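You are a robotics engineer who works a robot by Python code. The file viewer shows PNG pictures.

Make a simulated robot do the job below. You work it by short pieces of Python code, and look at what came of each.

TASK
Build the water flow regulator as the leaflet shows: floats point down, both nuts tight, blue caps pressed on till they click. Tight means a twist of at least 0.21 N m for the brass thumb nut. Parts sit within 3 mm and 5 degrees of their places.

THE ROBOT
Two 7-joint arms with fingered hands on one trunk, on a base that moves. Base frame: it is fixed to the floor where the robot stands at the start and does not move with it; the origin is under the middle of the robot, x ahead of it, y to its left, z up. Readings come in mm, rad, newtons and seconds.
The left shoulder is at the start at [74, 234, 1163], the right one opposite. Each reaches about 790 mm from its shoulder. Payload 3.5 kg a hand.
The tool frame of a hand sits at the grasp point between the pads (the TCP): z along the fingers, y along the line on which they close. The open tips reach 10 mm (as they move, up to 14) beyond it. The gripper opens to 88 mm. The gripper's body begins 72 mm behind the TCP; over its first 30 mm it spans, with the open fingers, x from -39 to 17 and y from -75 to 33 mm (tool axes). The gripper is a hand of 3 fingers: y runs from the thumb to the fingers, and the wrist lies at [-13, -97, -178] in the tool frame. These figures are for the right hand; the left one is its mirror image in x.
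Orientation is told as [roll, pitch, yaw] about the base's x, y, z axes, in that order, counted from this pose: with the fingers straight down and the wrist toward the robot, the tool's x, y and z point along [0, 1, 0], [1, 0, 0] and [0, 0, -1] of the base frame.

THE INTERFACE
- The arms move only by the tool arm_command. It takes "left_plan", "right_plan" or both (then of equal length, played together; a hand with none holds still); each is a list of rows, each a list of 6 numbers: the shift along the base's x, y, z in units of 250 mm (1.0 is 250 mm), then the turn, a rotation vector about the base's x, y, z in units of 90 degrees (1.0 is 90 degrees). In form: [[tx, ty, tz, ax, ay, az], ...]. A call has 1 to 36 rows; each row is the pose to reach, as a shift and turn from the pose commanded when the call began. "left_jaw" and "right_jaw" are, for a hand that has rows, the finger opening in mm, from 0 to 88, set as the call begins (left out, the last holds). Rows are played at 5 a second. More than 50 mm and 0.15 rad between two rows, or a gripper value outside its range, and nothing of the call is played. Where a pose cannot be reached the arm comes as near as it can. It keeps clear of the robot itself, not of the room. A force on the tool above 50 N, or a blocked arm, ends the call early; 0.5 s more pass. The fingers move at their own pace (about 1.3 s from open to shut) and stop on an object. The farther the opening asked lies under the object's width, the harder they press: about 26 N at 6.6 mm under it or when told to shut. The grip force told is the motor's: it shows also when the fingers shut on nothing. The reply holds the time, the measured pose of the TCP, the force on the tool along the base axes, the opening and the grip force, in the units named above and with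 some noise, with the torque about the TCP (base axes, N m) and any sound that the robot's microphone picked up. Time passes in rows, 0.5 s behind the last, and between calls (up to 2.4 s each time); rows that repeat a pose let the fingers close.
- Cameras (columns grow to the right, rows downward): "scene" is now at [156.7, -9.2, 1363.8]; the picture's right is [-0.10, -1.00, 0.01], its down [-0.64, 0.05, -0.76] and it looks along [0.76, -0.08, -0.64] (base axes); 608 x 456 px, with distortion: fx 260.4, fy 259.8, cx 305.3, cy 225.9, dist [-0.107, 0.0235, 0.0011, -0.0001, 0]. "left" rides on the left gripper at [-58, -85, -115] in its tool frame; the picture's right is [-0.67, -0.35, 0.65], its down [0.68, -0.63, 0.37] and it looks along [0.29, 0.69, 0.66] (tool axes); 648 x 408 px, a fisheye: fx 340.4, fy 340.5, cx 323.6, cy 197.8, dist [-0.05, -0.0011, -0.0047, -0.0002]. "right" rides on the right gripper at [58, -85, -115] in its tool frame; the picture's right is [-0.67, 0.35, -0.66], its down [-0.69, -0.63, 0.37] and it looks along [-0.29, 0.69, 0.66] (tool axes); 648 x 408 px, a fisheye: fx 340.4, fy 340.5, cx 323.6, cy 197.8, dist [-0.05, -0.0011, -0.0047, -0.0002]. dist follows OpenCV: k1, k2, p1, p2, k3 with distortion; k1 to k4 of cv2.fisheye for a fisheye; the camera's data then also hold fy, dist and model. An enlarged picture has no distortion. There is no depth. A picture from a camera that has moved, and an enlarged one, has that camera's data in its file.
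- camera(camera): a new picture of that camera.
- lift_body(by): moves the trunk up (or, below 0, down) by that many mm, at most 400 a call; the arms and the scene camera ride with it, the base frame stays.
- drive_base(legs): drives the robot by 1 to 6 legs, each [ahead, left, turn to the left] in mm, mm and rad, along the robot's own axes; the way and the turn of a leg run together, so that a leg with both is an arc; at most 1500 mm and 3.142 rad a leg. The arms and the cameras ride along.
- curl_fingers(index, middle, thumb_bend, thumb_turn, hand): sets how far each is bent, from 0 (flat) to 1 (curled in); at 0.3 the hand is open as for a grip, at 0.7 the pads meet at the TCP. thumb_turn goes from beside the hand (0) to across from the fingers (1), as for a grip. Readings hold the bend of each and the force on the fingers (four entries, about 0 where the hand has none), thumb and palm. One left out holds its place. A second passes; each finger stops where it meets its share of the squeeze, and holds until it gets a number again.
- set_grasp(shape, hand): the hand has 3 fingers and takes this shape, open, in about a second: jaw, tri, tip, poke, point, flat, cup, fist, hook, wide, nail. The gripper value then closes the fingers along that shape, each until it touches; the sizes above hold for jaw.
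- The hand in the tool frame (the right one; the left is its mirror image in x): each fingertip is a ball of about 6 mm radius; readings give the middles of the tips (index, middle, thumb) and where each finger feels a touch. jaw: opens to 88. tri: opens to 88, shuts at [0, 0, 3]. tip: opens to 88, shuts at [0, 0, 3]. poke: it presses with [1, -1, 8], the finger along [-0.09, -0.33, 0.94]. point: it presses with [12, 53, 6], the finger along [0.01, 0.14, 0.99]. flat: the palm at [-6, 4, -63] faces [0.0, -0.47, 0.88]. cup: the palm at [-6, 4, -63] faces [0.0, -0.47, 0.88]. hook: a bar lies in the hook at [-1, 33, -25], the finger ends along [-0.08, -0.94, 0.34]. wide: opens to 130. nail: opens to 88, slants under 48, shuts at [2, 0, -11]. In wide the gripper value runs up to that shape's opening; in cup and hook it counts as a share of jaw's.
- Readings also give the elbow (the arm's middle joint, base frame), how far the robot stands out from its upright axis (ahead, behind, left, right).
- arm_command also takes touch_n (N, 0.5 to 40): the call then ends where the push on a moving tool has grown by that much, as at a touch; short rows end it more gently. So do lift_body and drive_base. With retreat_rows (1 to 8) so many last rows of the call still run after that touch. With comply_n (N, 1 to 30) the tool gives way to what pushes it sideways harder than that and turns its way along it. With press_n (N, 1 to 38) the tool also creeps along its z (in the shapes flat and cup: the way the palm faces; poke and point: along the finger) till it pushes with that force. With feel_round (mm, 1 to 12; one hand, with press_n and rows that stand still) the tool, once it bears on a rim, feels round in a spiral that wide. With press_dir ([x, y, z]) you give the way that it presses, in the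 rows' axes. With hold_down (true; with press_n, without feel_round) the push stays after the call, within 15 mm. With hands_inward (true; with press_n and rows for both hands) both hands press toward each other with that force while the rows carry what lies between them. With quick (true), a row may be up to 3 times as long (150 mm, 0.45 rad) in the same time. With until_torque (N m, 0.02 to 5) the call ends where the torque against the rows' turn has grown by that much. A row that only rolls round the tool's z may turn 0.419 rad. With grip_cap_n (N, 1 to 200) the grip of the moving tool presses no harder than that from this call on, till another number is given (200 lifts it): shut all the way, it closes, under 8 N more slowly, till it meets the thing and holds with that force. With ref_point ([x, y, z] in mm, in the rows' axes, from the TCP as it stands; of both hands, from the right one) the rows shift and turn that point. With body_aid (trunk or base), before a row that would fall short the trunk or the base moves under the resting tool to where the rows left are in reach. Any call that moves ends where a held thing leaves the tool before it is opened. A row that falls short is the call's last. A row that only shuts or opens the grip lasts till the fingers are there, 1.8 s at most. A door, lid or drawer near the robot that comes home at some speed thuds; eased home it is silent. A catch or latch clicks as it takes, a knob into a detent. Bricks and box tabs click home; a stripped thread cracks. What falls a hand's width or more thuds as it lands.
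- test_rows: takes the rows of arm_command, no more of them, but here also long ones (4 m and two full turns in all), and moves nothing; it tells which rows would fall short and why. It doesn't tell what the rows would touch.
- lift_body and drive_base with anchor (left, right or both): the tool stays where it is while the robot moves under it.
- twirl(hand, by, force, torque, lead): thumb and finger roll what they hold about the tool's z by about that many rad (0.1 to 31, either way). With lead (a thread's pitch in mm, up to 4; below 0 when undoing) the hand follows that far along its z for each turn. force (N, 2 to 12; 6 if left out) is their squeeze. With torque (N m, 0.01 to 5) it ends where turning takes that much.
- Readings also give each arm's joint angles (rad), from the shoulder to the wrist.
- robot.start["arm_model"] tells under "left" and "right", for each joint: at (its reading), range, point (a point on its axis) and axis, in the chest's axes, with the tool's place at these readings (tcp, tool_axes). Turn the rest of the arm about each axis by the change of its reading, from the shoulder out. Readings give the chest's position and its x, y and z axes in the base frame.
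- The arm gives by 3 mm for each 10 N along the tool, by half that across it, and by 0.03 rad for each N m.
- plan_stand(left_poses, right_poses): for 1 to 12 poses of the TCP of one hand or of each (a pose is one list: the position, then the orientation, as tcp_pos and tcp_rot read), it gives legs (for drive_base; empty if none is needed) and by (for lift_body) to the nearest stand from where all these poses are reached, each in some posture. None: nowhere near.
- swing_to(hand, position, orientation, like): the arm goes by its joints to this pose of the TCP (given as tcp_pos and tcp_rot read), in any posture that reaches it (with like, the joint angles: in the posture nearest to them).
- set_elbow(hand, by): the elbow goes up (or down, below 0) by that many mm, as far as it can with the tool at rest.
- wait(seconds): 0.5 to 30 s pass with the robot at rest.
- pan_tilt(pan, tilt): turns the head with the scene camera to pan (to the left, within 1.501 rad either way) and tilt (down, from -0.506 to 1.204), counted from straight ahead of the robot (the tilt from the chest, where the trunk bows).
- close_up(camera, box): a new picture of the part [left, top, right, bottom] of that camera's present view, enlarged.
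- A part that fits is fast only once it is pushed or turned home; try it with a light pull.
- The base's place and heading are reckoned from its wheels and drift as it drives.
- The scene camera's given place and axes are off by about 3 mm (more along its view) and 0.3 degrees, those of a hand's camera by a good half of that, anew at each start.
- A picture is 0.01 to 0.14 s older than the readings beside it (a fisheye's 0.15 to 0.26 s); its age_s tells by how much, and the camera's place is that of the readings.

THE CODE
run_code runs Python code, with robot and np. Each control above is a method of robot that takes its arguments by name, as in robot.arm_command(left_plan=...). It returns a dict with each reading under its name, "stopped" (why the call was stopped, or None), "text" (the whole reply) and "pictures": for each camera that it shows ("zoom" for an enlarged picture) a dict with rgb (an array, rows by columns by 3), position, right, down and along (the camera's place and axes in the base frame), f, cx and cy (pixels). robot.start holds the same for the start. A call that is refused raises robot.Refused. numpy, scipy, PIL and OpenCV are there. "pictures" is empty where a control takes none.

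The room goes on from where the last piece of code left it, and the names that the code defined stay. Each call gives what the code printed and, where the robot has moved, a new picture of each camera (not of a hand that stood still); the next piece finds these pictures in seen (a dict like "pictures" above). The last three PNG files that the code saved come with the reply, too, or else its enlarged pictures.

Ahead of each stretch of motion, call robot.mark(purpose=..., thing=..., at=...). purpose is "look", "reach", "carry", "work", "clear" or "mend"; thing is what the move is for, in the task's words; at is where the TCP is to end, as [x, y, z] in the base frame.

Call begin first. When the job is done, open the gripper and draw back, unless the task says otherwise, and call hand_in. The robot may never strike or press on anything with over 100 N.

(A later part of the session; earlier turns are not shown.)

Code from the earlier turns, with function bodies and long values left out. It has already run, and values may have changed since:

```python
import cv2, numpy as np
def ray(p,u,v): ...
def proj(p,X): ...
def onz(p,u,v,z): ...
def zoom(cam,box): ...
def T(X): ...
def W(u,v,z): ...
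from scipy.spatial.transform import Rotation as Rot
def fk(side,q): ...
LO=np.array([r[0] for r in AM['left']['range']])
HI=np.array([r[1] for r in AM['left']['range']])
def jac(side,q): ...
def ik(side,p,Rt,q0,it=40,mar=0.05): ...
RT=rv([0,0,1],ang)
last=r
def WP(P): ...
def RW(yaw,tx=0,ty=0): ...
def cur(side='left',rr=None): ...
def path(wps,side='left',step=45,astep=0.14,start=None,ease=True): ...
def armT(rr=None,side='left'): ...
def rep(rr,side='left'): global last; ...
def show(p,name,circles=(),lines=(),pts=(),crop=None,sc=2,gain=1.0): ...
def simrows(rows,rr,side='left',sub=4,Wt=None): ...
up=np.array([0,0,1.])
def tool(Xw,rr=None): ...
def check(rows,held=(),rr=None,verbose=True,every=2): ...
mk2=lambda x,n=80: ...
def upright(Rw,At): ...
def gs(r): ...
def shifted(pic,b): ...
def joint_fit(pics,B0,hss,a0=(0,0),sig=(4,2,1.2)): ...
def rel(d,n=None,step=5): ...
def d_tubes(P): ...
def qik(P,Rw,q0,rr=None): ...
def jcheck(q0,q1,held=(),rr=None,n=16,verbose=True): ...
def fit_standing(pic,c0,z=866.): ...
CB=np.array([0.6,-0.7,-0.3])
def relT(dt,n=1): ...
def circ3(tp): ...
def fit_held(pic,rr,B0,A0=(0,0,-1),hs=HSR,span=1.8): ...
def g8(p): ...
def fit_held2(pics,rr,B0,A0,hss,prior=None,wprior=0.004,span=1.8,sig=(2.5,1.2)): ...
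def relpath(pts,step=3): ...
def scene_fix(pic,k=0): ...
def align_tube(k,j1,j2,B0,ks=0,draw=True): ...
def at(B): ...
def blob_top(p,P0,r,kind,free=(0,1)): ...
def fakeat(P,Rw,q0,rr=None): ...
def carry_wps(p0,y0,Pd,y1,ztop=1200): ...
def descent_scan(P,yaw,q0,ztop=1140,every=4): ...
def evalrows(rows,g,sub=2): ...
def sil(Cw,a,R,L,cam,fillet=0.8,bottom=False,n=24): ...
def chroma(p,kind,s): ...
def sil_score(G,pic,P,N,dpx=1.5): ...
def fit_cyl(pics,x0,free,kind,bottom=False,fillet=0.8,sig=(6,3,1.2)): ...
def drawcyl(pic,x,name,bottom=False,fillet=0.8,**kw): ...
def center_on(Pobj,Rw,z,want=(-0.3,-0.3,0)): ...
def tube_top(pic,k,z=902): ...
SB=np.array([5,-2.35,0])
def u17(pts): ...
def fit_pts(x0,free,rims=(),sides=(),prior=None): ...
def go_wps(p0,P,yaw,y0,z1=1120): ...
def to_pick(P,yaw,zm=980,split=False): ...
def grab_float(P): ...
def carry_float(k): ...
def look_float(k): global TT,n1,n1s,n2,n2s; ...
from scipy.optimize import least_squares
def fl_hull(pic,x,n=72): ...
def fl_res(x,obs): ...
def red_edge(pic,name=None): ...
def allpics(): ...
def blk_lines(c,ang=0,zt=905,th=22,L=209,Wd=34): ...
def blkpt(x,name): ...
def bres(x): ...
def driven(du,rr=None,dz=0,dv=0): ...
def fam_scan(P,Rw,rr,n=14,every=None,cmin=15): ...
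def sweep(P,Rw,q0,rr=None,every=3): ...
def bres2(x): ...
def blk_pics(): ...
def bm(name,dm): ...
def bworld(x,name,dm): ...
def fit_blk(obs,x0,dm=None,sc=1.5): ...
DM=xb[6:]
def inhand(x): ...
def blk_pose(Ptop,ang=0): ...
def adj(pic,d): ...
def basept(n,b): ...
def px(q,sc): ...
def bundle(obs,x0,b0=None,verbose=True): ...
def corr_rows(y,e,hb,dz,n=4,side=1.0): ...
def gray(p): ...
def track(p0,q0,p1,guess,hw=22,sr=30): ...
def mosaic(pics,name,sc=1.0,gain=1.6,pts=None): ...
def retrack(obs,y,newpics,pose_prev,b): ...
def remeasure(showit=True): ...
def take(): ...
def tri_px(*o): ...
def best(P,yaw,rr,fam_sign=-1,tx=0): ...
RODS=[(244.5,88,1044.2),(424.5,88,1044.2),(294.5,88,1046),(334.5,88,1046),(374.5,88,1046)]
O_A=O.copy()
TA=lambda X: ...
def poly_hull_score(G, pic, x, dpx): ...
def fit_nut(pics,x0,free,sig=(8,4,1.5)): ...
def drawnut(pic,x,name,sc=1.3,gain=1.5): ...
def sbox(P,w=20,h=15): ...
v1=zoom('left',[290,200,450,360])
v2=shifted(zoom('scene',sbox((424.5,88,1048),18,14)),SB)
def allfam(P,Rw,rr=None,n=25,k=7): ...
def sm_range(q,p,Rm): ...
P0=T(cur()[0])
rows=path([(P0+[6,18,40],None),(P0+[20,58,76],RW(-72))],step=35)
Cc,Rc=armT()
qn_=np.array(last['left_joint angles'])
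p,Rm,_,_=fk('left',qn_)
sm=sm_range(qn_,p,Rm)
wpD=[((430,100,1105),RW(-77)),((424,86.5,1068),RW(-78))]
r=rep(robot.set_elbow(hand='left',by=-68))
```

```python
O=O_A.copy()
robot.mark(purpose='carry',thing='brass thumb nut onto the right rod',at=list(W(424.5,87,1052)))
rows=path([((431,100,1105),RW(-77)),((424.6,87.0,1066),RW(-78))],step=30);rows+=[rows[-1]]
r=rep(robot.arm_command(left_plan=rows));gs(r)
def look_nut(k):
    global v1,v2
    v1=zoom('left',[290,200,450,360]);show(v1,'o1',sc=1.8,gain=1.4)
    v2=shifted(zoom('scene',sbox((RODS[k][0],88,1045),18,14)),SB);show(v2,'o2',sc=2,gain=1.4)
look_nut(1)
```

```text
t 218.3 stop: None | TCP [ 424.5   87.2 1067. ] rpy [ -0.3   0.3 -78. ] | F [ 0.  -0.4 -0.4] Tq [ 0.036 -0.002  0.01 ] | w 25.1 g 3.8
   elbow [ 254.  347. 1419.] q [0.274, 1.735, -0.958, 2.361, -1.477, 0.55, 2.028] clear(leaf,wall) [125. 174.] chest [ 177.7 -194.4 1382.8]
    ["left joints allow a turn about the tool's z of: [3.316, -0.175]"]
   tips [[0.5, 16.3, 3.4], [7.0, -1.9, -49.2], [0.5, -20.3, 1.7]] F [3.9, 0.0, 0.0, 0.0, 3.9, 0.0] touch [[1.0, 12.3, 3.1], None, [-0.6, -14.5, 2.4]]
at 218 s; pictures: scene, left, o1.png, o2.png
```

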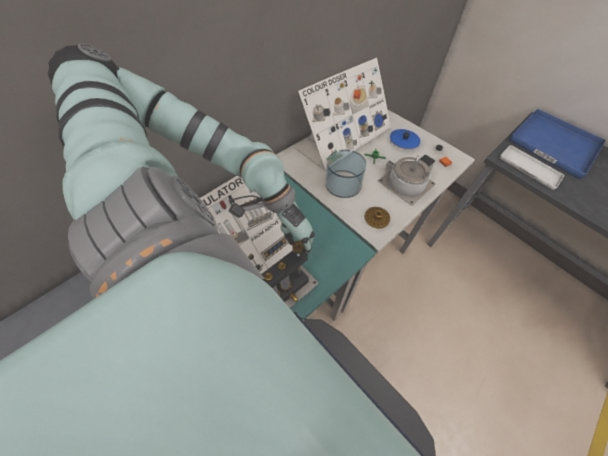

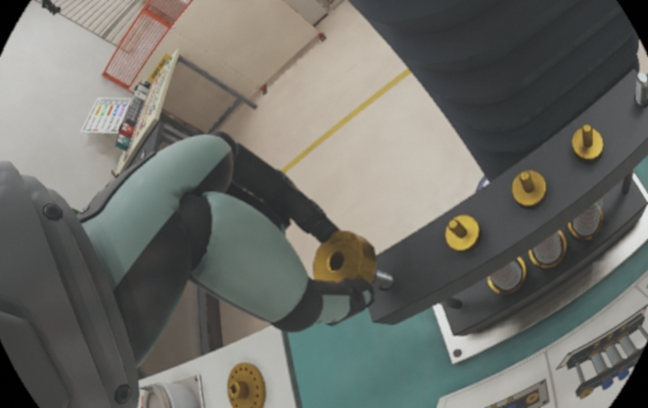

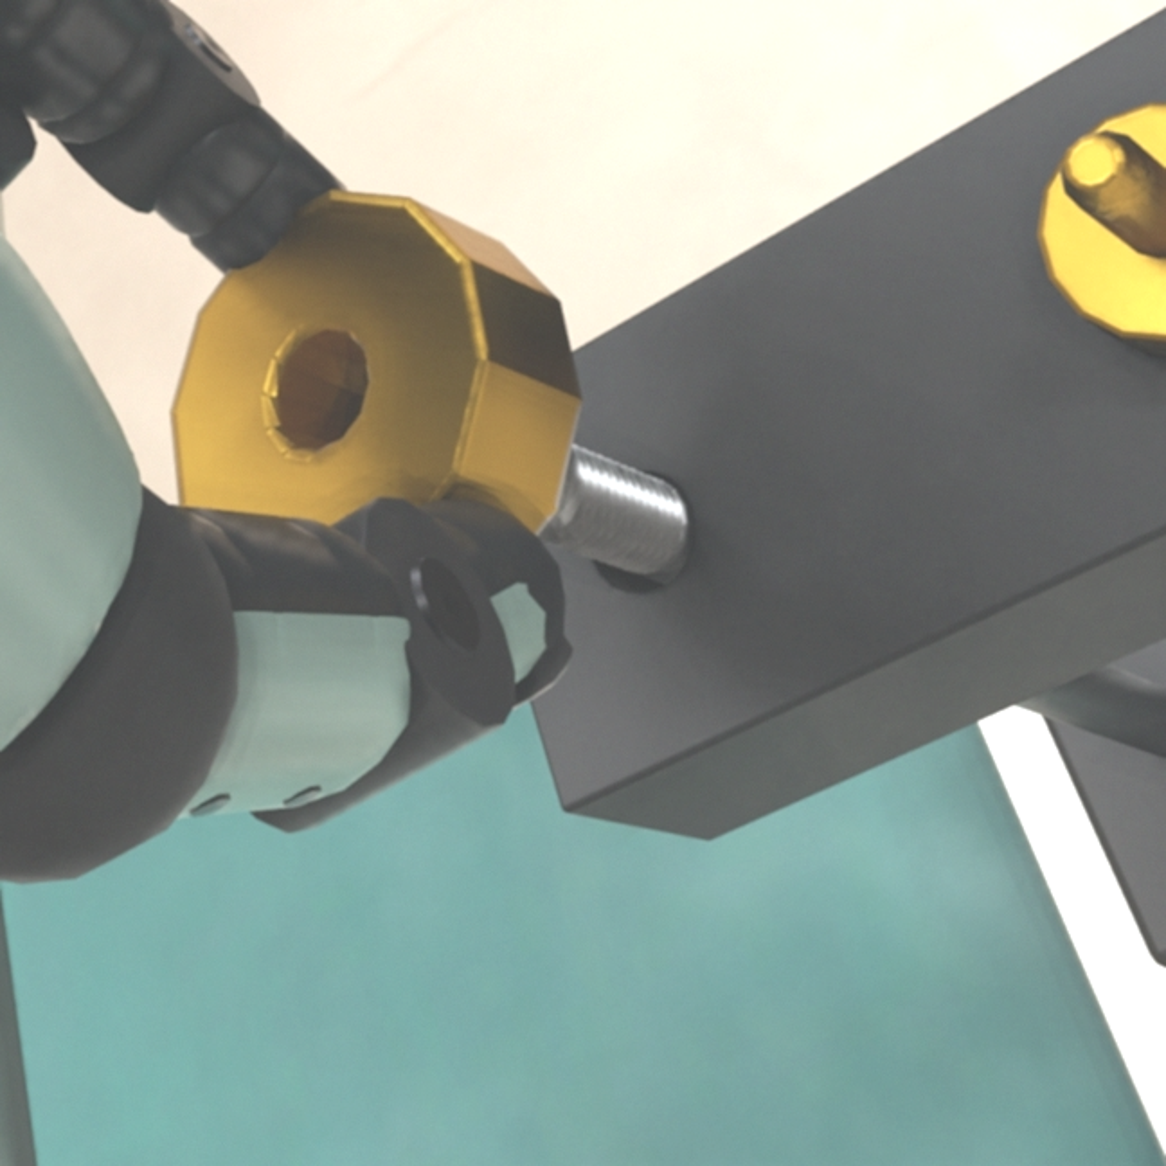

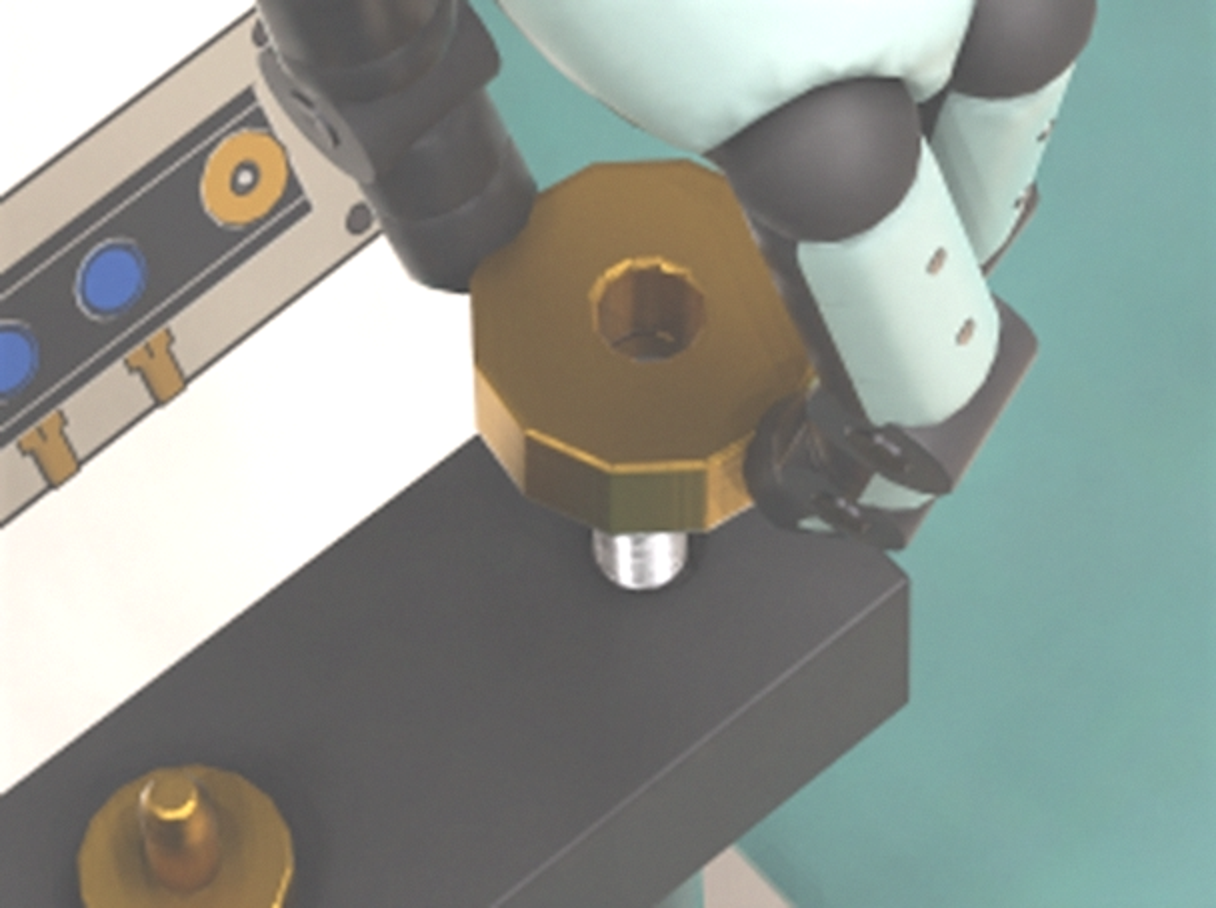

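```python
BLK=np.array([335.3,88.5,1026.9,0,0,np.pi-0.004])
def nut_verts(x,h=9.9,R_=15.0):
    Rr=Rot.from_rotvec([-x[5],x[4],0]).as_matrix();th=x[3]+np.arange(12)*np.pi/6
    ring=np.c_[R_*np.cos(th),R_*np.sin(th),0*th]
    f=lambda A:np.array([WP(x[:3]+Rr@a) for a in A])
    return f(ring),f(ring-[0,0,h]),Rr@[0,0,1.]
def solve_nut(obs,k,x0):
    rod=np.array(RODS[k])
    def f(y):
        top,bot,ax=nut_verts(y[:6]);out=[]
        for i,(pic,sc,Ob) in enumerate(obs):
            p=adj(pic,np.r_[y[6+3*i:9+3*i],0,0,0]);s=np.linalg.norm(WP(y[:3])-p['position'])/p['f']
            for n,q in Ob.items():
                if n in('top','bot'):
                    Q=proj(p,top if n=='top' else bot)
                    for a in q: d=Q-px(a,sc);out+=list(d[np.argmin((d**2).sum(1))]*s)
                elif n=='hole': out+=list((proj(p,WP(y[:3]))-px(q,sc))*s)
                elif n=='rodtop': out+=list((proj(p,WP(rod))-px(q,sc))*s)
                elif n=='rod':
                    for a in q:
                        o_,r_=ray(p,*px(a,sc));nr=np.cross(r_,up);nr/=np.linalg.norm(nr);out.append(2*(abs((WP(rod)-o_)@nr)-3.85))
                else: out+=list((proj(p,bworld(BLK,n,DM))-px(q,sc))*s*0.4)
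        return np.r_[out,y[6:]*0.05]
    best=None
    for a in np.arange(0,30,6):
        o=least_squares(f,np.r_[x0,np.radians(a),0,0,np.zeros(3*len(obs))],x_scale='jac')
        if best is None or o.cost<best.cost: best=o
    y=best.x;ax=nut_verts(y[:6])[2]
    print('nut top',y[:3].round(2),'ang',np.degrees(y[3]).round(1),'lean deg (u,v)',np.degrees(y[4:6]).round(1),'cams',y[6:].round(1),'rms',best.fun.std().round(2))
    print('bore mouth (14 down) rel rod top',(y[:3]-ax*14-rod).round(2));return y,ax
Oh={'top':[(409,199),(468,262),(484,359),(331,192),(199,315),(172,412)],'bot':[(503,245),(560,302),(582,400),(553,518)],'hole':(316,394),'rod':[(574,445),(672,486),(548,543),(660,584)],'c--t':(565,811),'c--b':(709,840),'s0':(1093,160)}
Os={'top':[(472,279),(475,368),(526,431),(612,466),(706,462),(592,163),(684,158)],'bot':[(477,435),(526,498),(611,533),(708,530)],'hole':(647,309),'rod':[(593,535),(594,550),(686,535),(686,550)],'c-+t':(909,579),'c-+b':(909,701),'s0':(172,796),'k0':(185,861)}
yn,ax=solve_nut([(v1,1.8,Oh),(v2,2,Os)],1,[424.5,88,1070])
print('nut top in tool',tool(WP(yn[:3]-yn[6:9])), 'axis in tool',cur()[1].T@RT@ax)
```

```text
nut top [ 425.41   86.31 1068.77] ang 8.7 lean deg (u,v) [ 2.9 -0.7] cams [-1.  -1.   0.1 -0.6  1.1 -0.1] rms 0.24
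bore mouth (14 down) rel rod top [ 0.2  -1.53 10.59]
nut top in tool [ 1.814  0.249 -1.703] axis in tool [ 0.042  0.016 -0.999]
at 218 s; pictures: none, as the robot has not moved
```

```python
r=rep(robot.arm_command(left_plan=relpath([(-0.3,1.3,-4),(-0.3,1.3,-8)],step=4.5)+relpath([(-0.3,1.3,-8),(-0.3,1.3,-17)],step=1.5)[6:],touch_n=2,grip_cap_n=8));gs(r)
look_nut(1)
```

```text
t 220.4 stop: None | TCP [ 426.5   87.4 1049.5] rpy [ -0.3   0.3 -78. ] | F [-0.6 -0.6 -0.8] Tq [-0.045 -0.004 -0.04 ] | w 23.3 g 8.0
   elbow [ 259.  346. 1407.] q [0.316, 1.695, -1.044, 2.327, -1.508, 0.525, 2.028] clear(leaf,wall) [112. 173.] chest [ 177.8 -194.  1382.5]
    ["left joints allow a turn about the tool's z of: [3.491, -0.175]"]
   tips [[-1.5, 15.8, 3.1], [7.0, -1.9, -49.2], [0.2, -18.9, 3.2]] F [6.6, 0.0, 0.0, 0.0, 6.5, 0.1] touch [[0.4, 12.9, 3.2], None, [-1.3, -14.6, 2.7]]
at 220 s; pictures: scene, left, o1.png, o2.png
```

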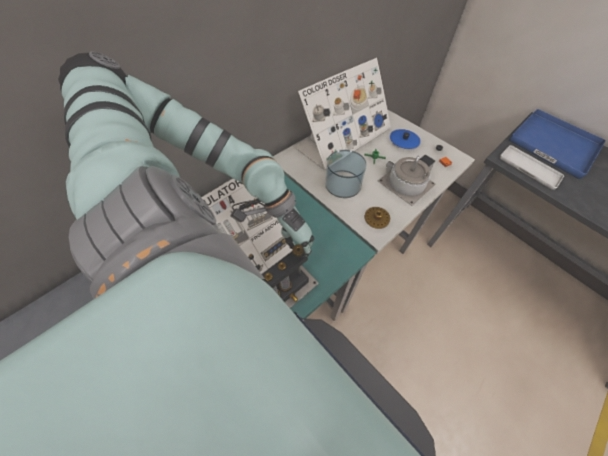

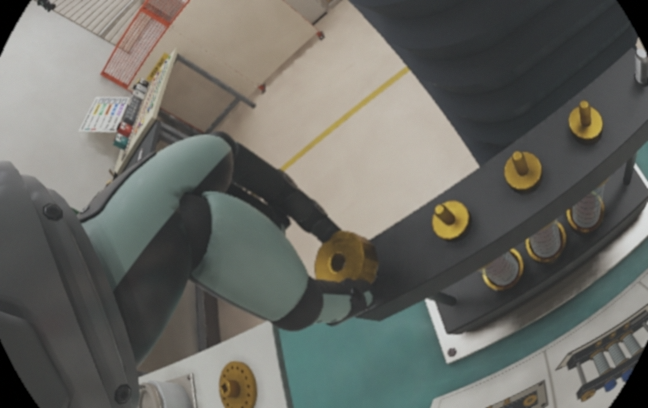

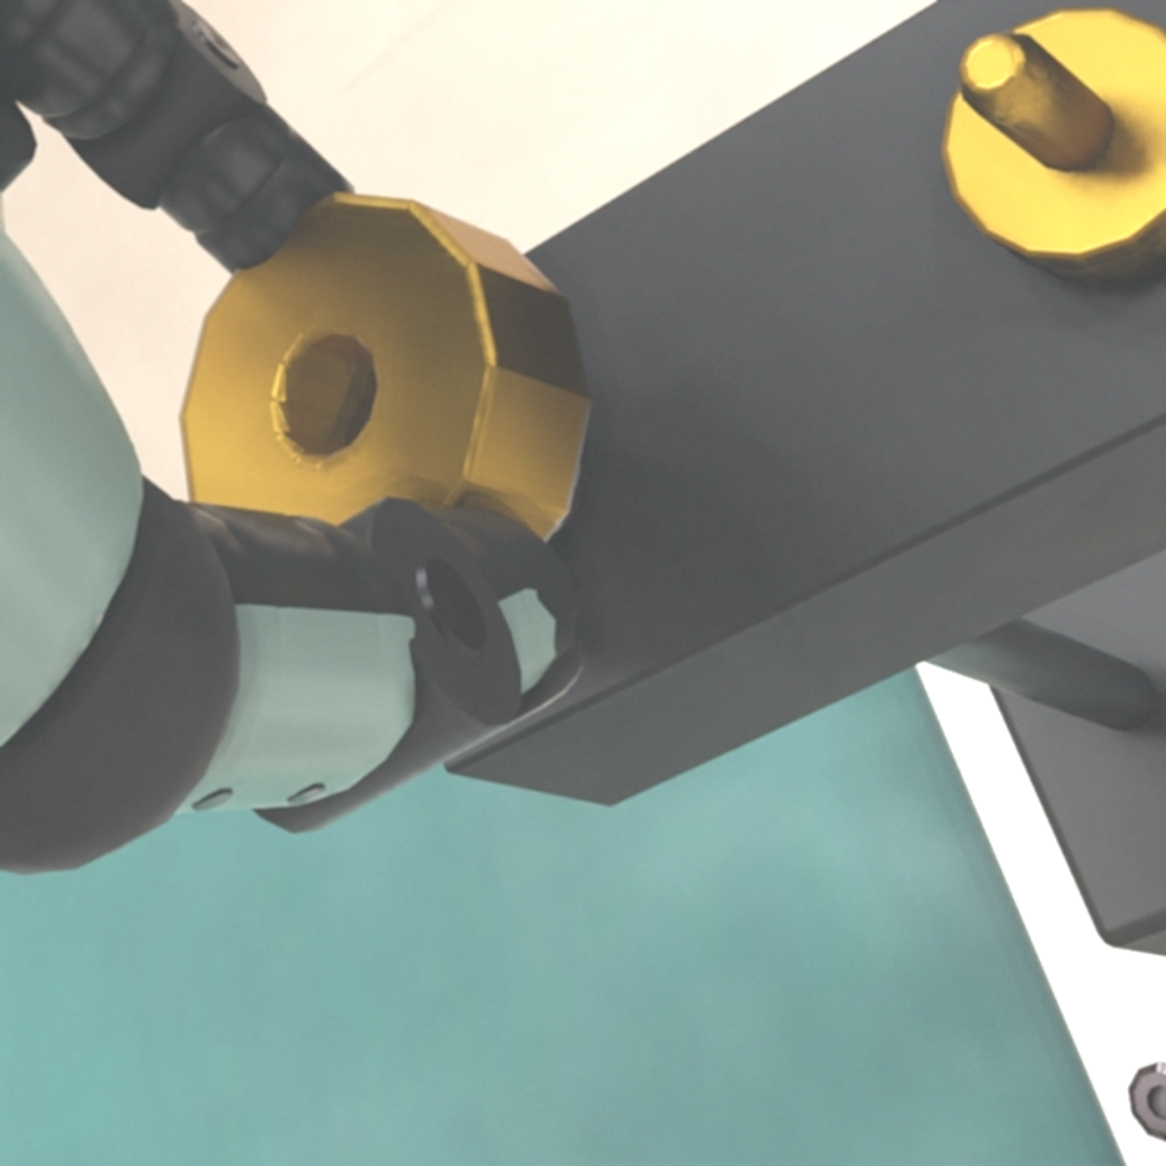

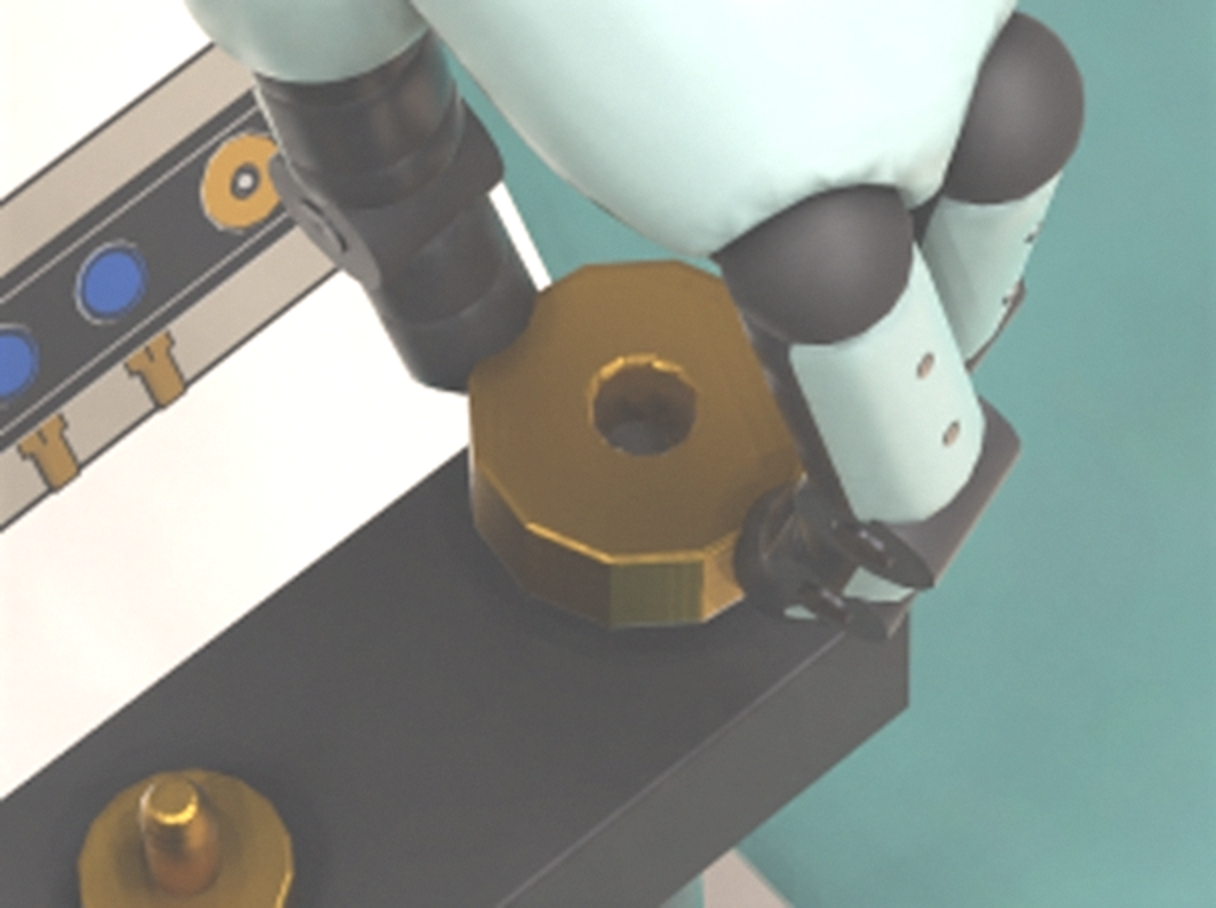

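```python
r=rep(robot.arm_command(left_plan=relpath([(0,0,-10)],step=1.25),touch_n=2));gs(r)
look_nut(1)
```

```text
t 222.0 stop: stopped in row 5 (left hand): the force on the tool changed by as much as was asked; the commanded pose now lies on the row's line, as far along as the tool got | TCP [ 424.6   87.3 1045.3] rpy [ -0.3   0.3 -78. ] | F [-0.6  0.6 -2.6] Tq [-0.017 -0.01  -0.01 ] | w 23.4 g 8.1
   elbow [ 255.  345. 1402.] q [0.312, 1.682, -1.049, 2.318, -1.52, 0.522, 2.03] clear(leaf,wall) [110. 172.] chest [ 177.6 -193.7 1382.5]
    ["left joints allow a turn about the tool's z of: [3.491, 0.0]", "stopped in row 5 (left hand): the force on the tool changed by as much as was asked; the commanded pose now lies on the row's line, as far along as the tool got"]
   tips [[-1.5, 15.8, 3.1], [7.0, -1.9, -49.2], [0.2, -19.7, 2.5]] F [6.4, 0.0, 0.1, 0.0, 7.3, 0.0] touch [[0.5, 13.4, 3.2], None, [-0.6, -16.5, 2.5]]
at 222 s; pictures: scene, left, o1.png, o2.png
```

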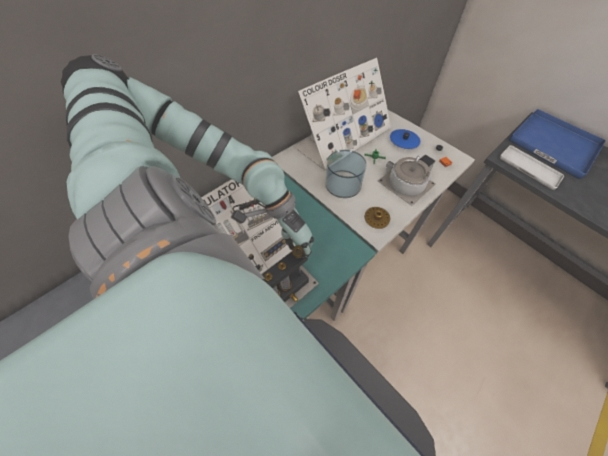

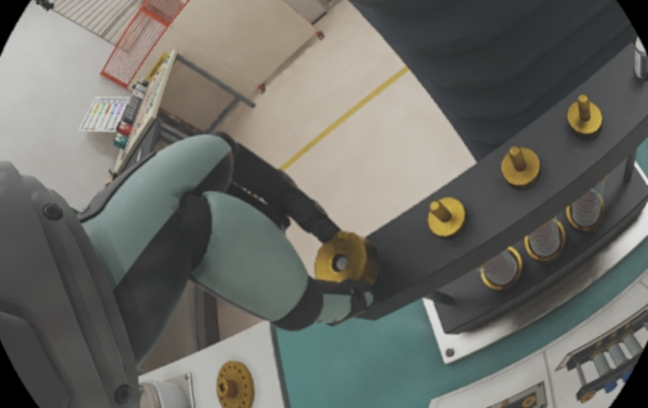

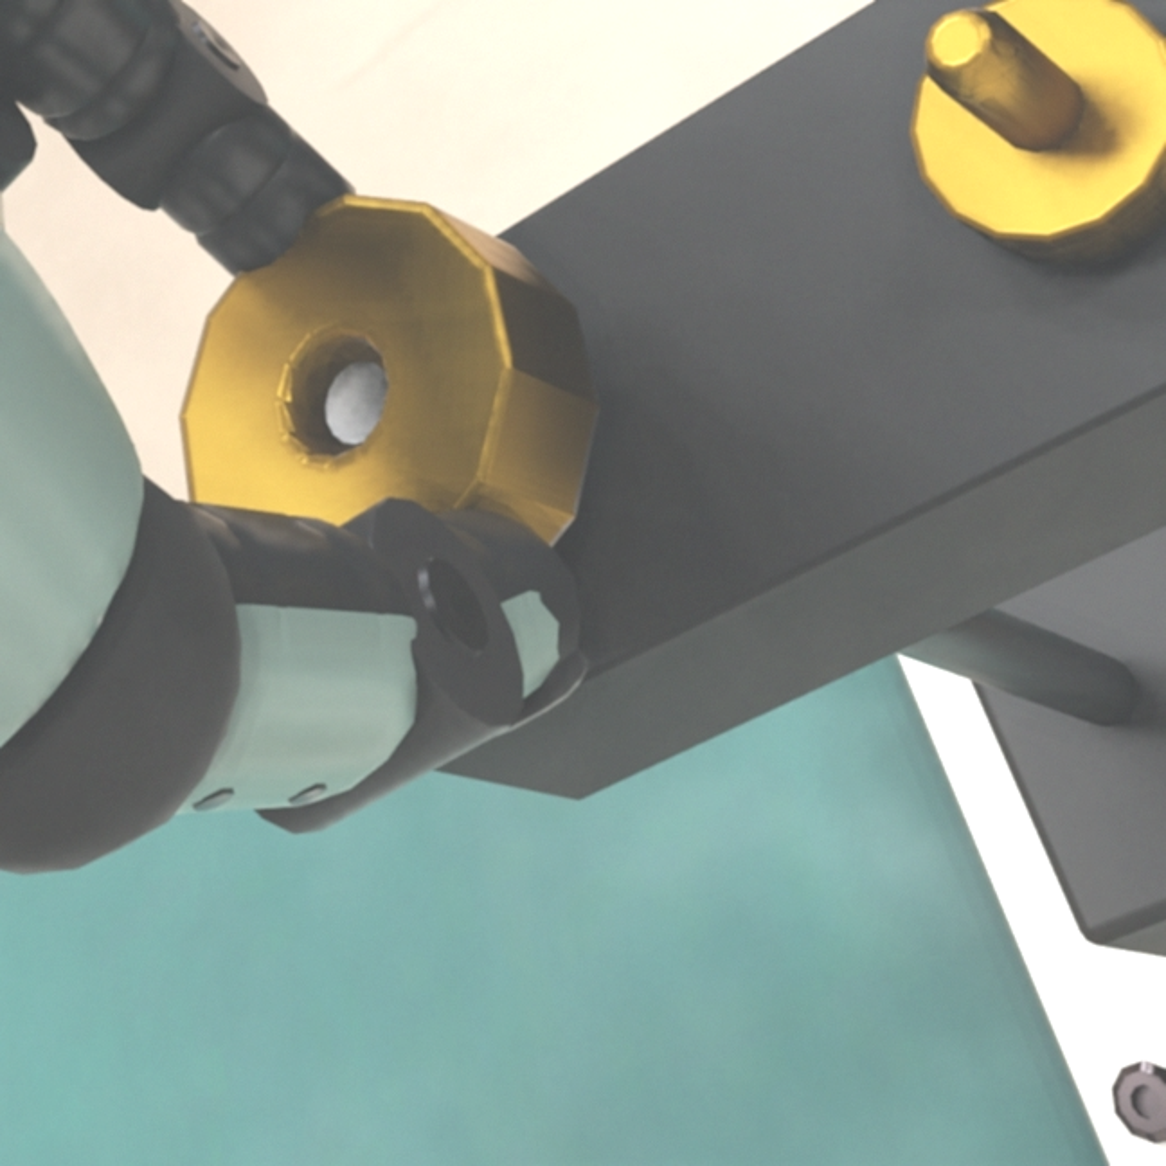

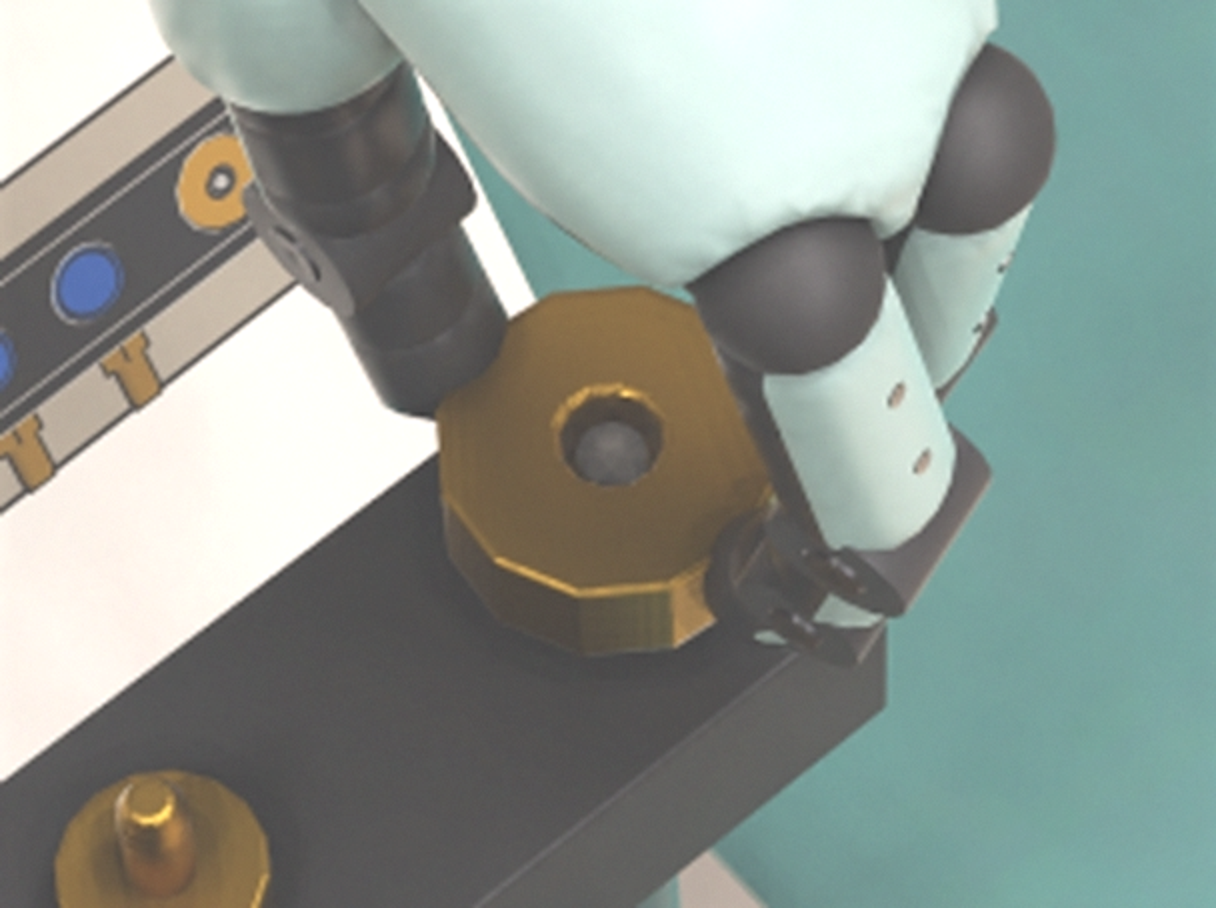

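```python
robot.mark(purpose='work',thing='brass thumb nut on the right rod',at=list(W(424.6,87.3,1040)))
r=rep(robot.twirl(hand='left',by=6.3,force=6,torque=0.12,lead=1.25));gs(r)
look_nut(1)
```

```text
t 246.3 stop: None | TCP [ 425.3   87.6 1046.4] rpy [ -0.3   0.3 -78. ] | F [ 0.2 -0.3 -0.2] Tq [ 0.02   0.024 -0.01 ] | w 32.4 g 0.0
   elbow [ 259.  347. 1402.] q [0.314, 1.682, -1.047, 2.318, -1.518, 0.525, 2.032] clear(leaf,wall) [110. 173.] chest [ 177.6 -194.1 1382.5]
    ['fingers rolled: 6.301', 'strokes: 12']
   tips [[-0.7, 20.6, 2.9], [7.0, -1.8, -43.3], [-1.2, -23.8, 2.3]] F [0.0, 0.0, 0.0, 0.0, 0.1, 0.1] touch None
at 246 s; pictures: scene, left, o1.png, o2.png
```

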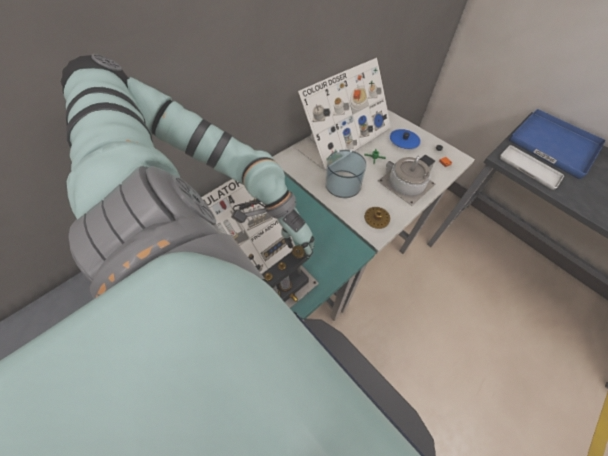

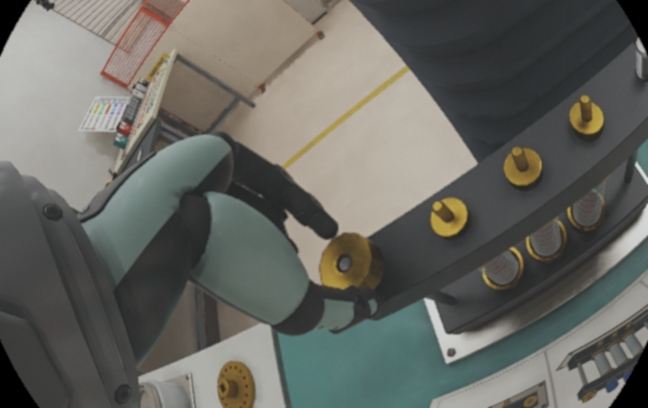

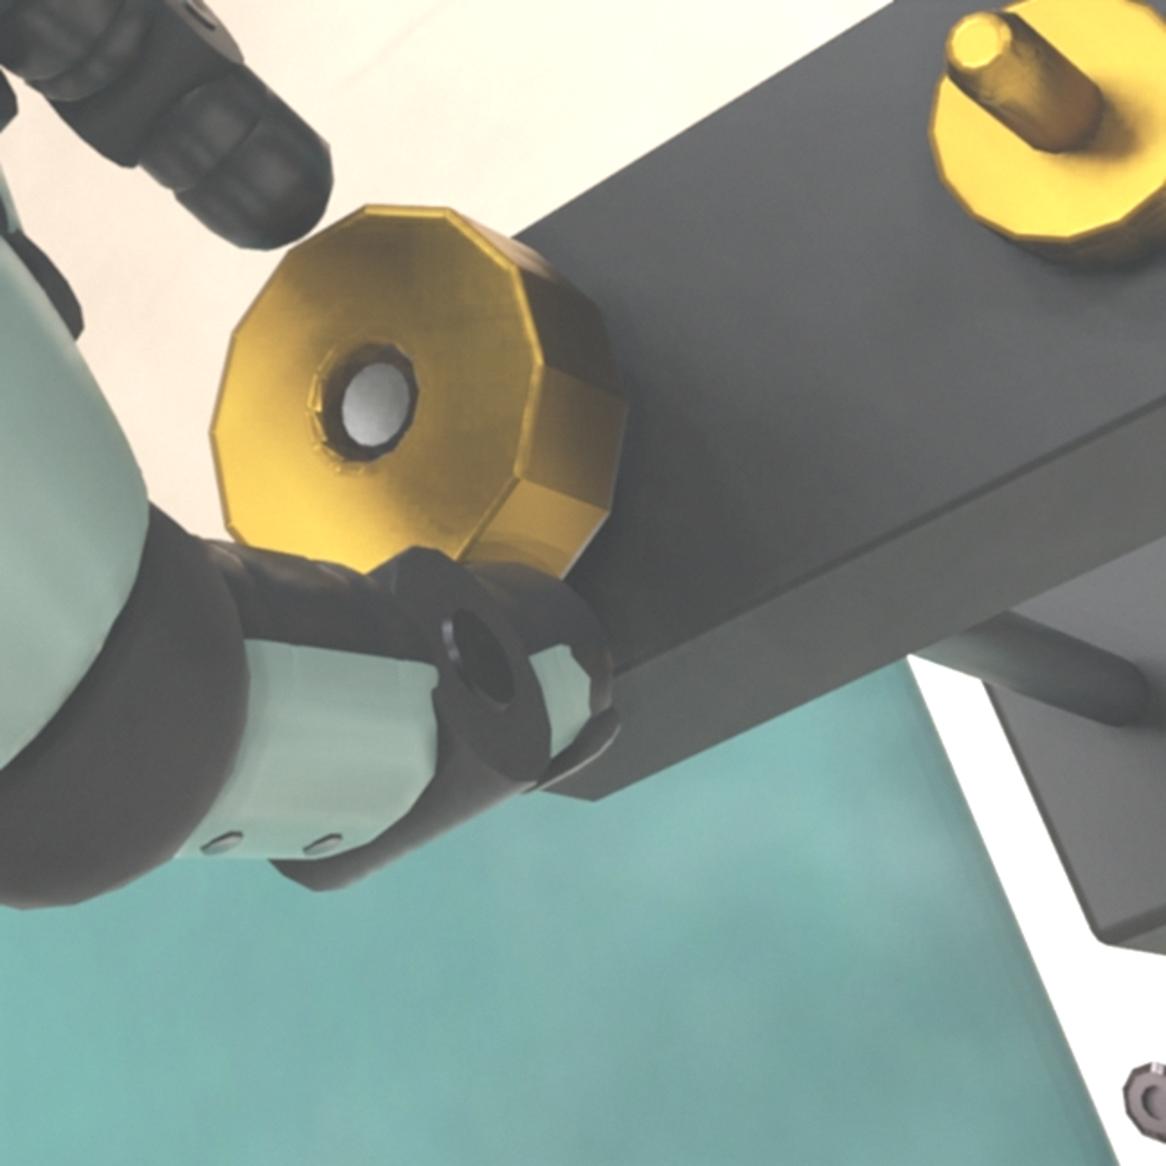

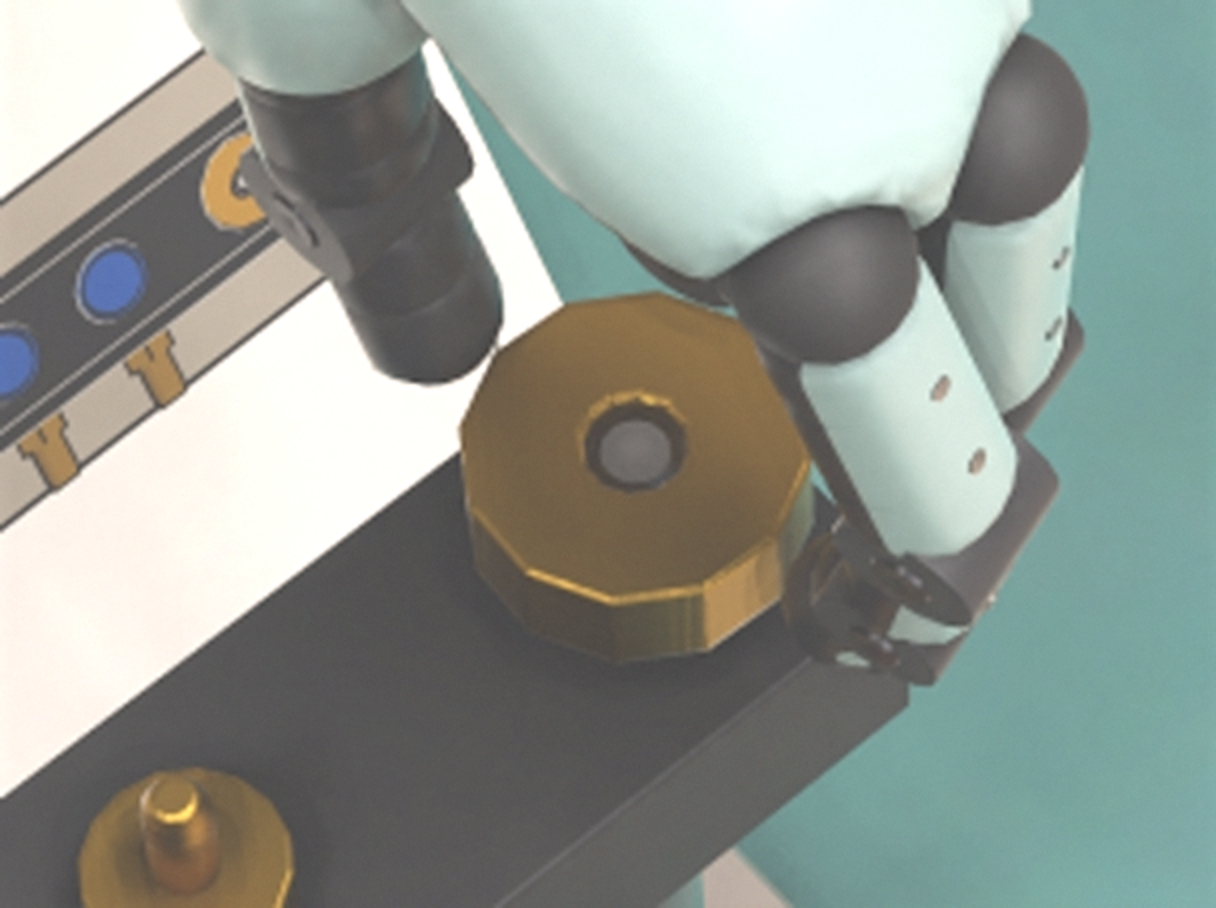

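```python
x,s_=fit_nut([v1],[424.5,88,1045.5,15,9.9,0.1,0,0],(0,1,2,5));print(x.round(2),s_,tool(W(*x[:3]))+CB)
print(tool(onz(v1,*px((365,403),1.8),1045.5))+CB)
r=rep(robot.arm_command(left_plan=rel((0,0,-3.2),1)))
r=rep(robot.twirl(hand='left',by=16,force=6,torque=0.12,lead=1.25));gs(r)
look_nut(1)
```

```text
[ 434.48   78.68 1033.49   15.      9.9     0.14    0.      0.  ] 0.17102772068927974 [ 7.843  9.969 12.51 ]
[ 2.57  -0.466  0.589]
t 246.8 stop: None | TCP [ 426.3   88.  1043.5] rpy [ -0.3   0.3 -78. ] | F [-0.3  0.1  0.3] Tq [-0.012 -0.019 -0.04 ] | w 32.4 g 0.0
   elbow [ 261.  345. 1398.] q [0.312, 1.674, -1.051, 2.311, -1.527, 0.524, 2.032] clear(leaf,wall) [108. 172.] chest [ 177.7 -194.  1382.5]
    ["left joints allow a turn about the tool's z of: [3.665, 0.0]"]
t 306.5 stop: None | TCP [ 426.7   87.6 1039.1] rpy [ -0.3   0.3 -78. ] | F [-0.   0.6  0.2] Tq [-0.009 -0.005 -0.02 ] | w 32.9 g 0.1
   elbow [ 255.  343. 1395.] q [0.311, 1.665, -1.056, 2.304, -1.538, 0.522, 2.035] clear(leaf,wall) [107. 172.] chest [ 177.6 -194.1 1382.5]
    ['fingers rolled: 15.987', 'strokes: 29']
   tips [[0.1, 22.1, 3.4], [7.3, -2.7, -42.8], [1.0, -24.0, 2.4]] F [0.0, 0.1, 0.0, 0.0, 0.1, 0.0] touch None
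at 306 s; pictures: scene, left, o1.png, o2.png
```

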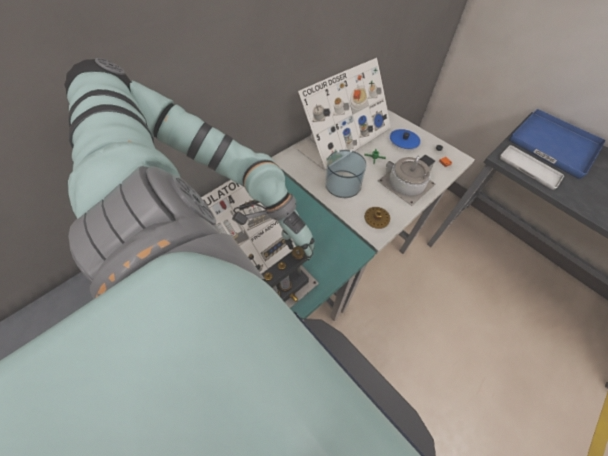

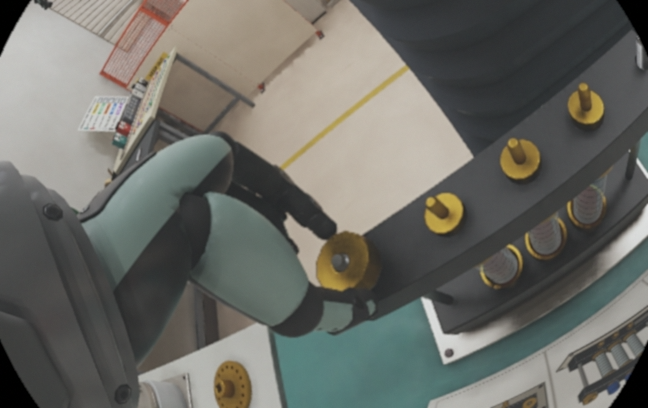

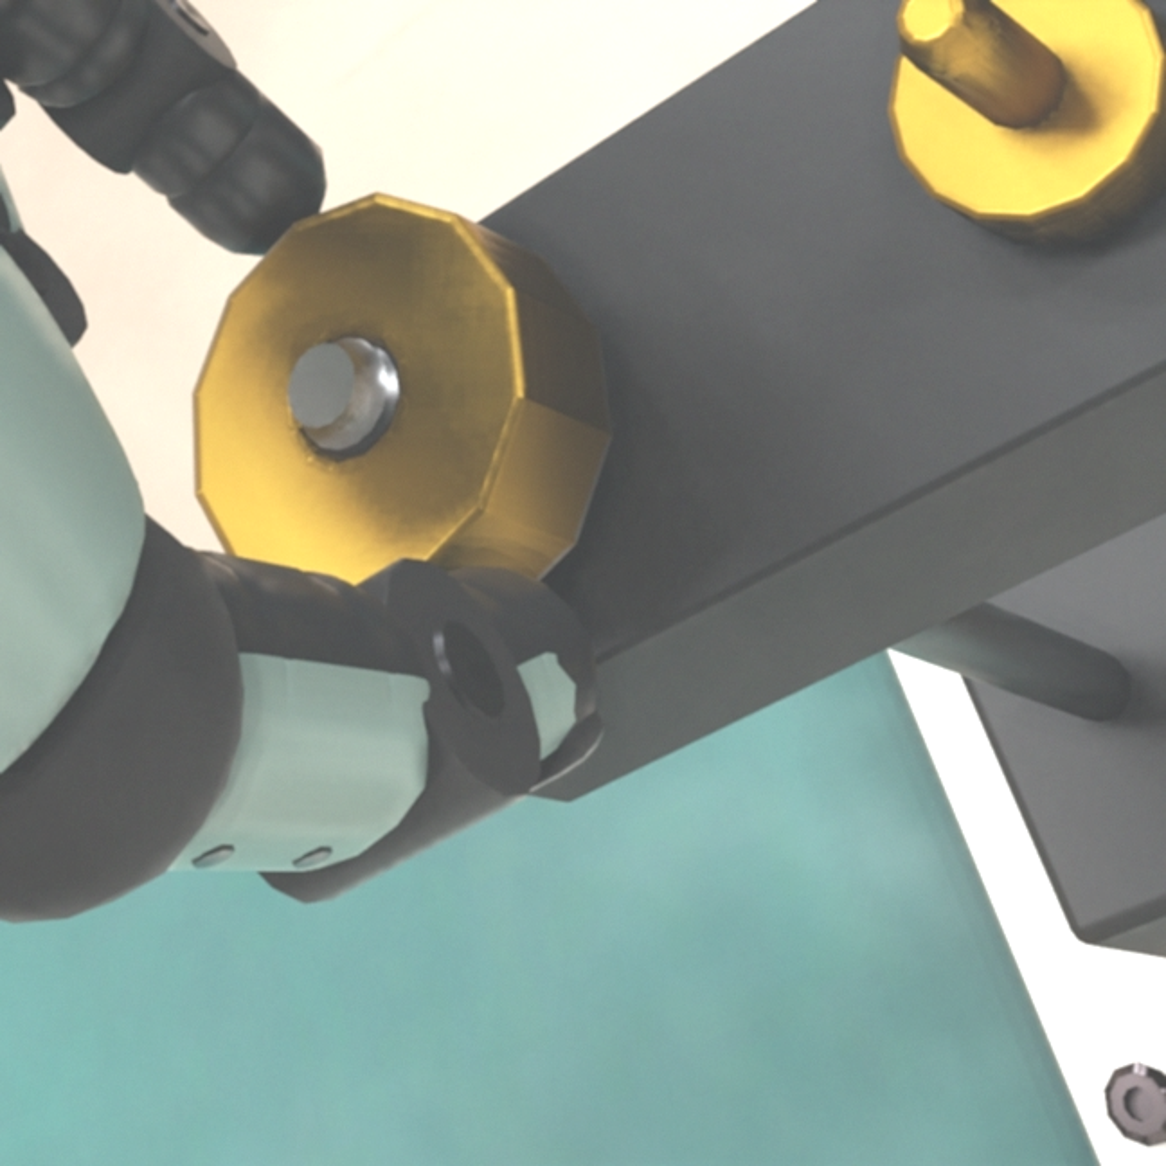

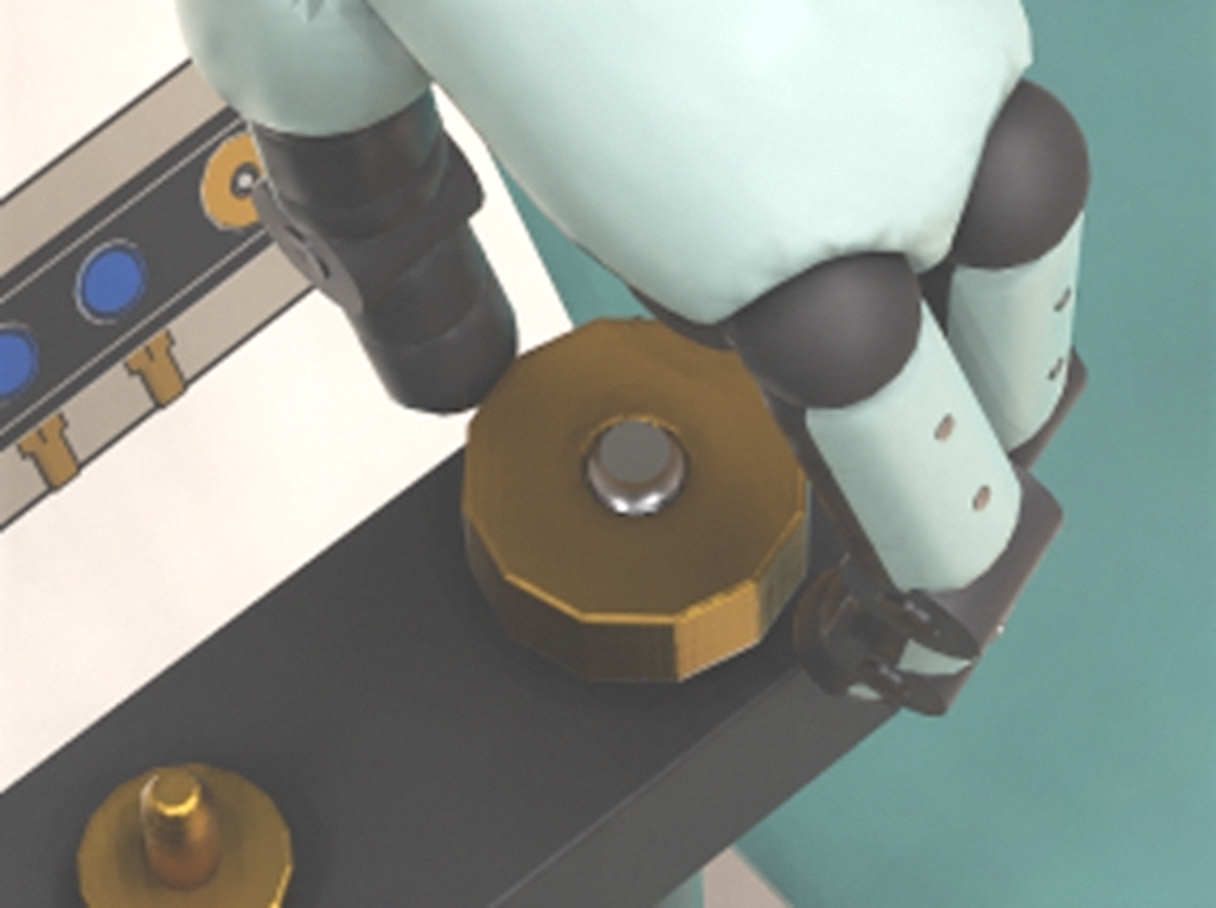

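```python
r=rep(robot.twirl(hand='left',by=12,force=6,torque=0.12,lead=1.25));gs(r)
look_nut(1)
```

```text
t 354.5 stop: None | TCP [ 425.4   87.4 1037.6] rpy [ -0.3   0.3 -78. ] | F [ 0.1 -0.1  0.7] Tq [-0.067 -0.006 -0.01 ] | w 35.4 g 0.1
   elbow [ 258.  347. 1392.] q [0.307, 1.658, -1.059, 2.299, -1.543, 0.52, 2.037] clear(leaf,wall) [105. 172.] chest [ 177.6 -194.1 1382.5]
    ['fingers rolled: 11.973', 'strokes: 23']
   tips [[0.1, 22.1, 3.4], [7.8, -3.4, -37.5], [-0.4, -25.5, 2.2]] F [0.0, 0.1, 0.1, 0.1, 0.0, 0.1] touch None
at 354 s; pictures: scene, o1.png, o2.png
```

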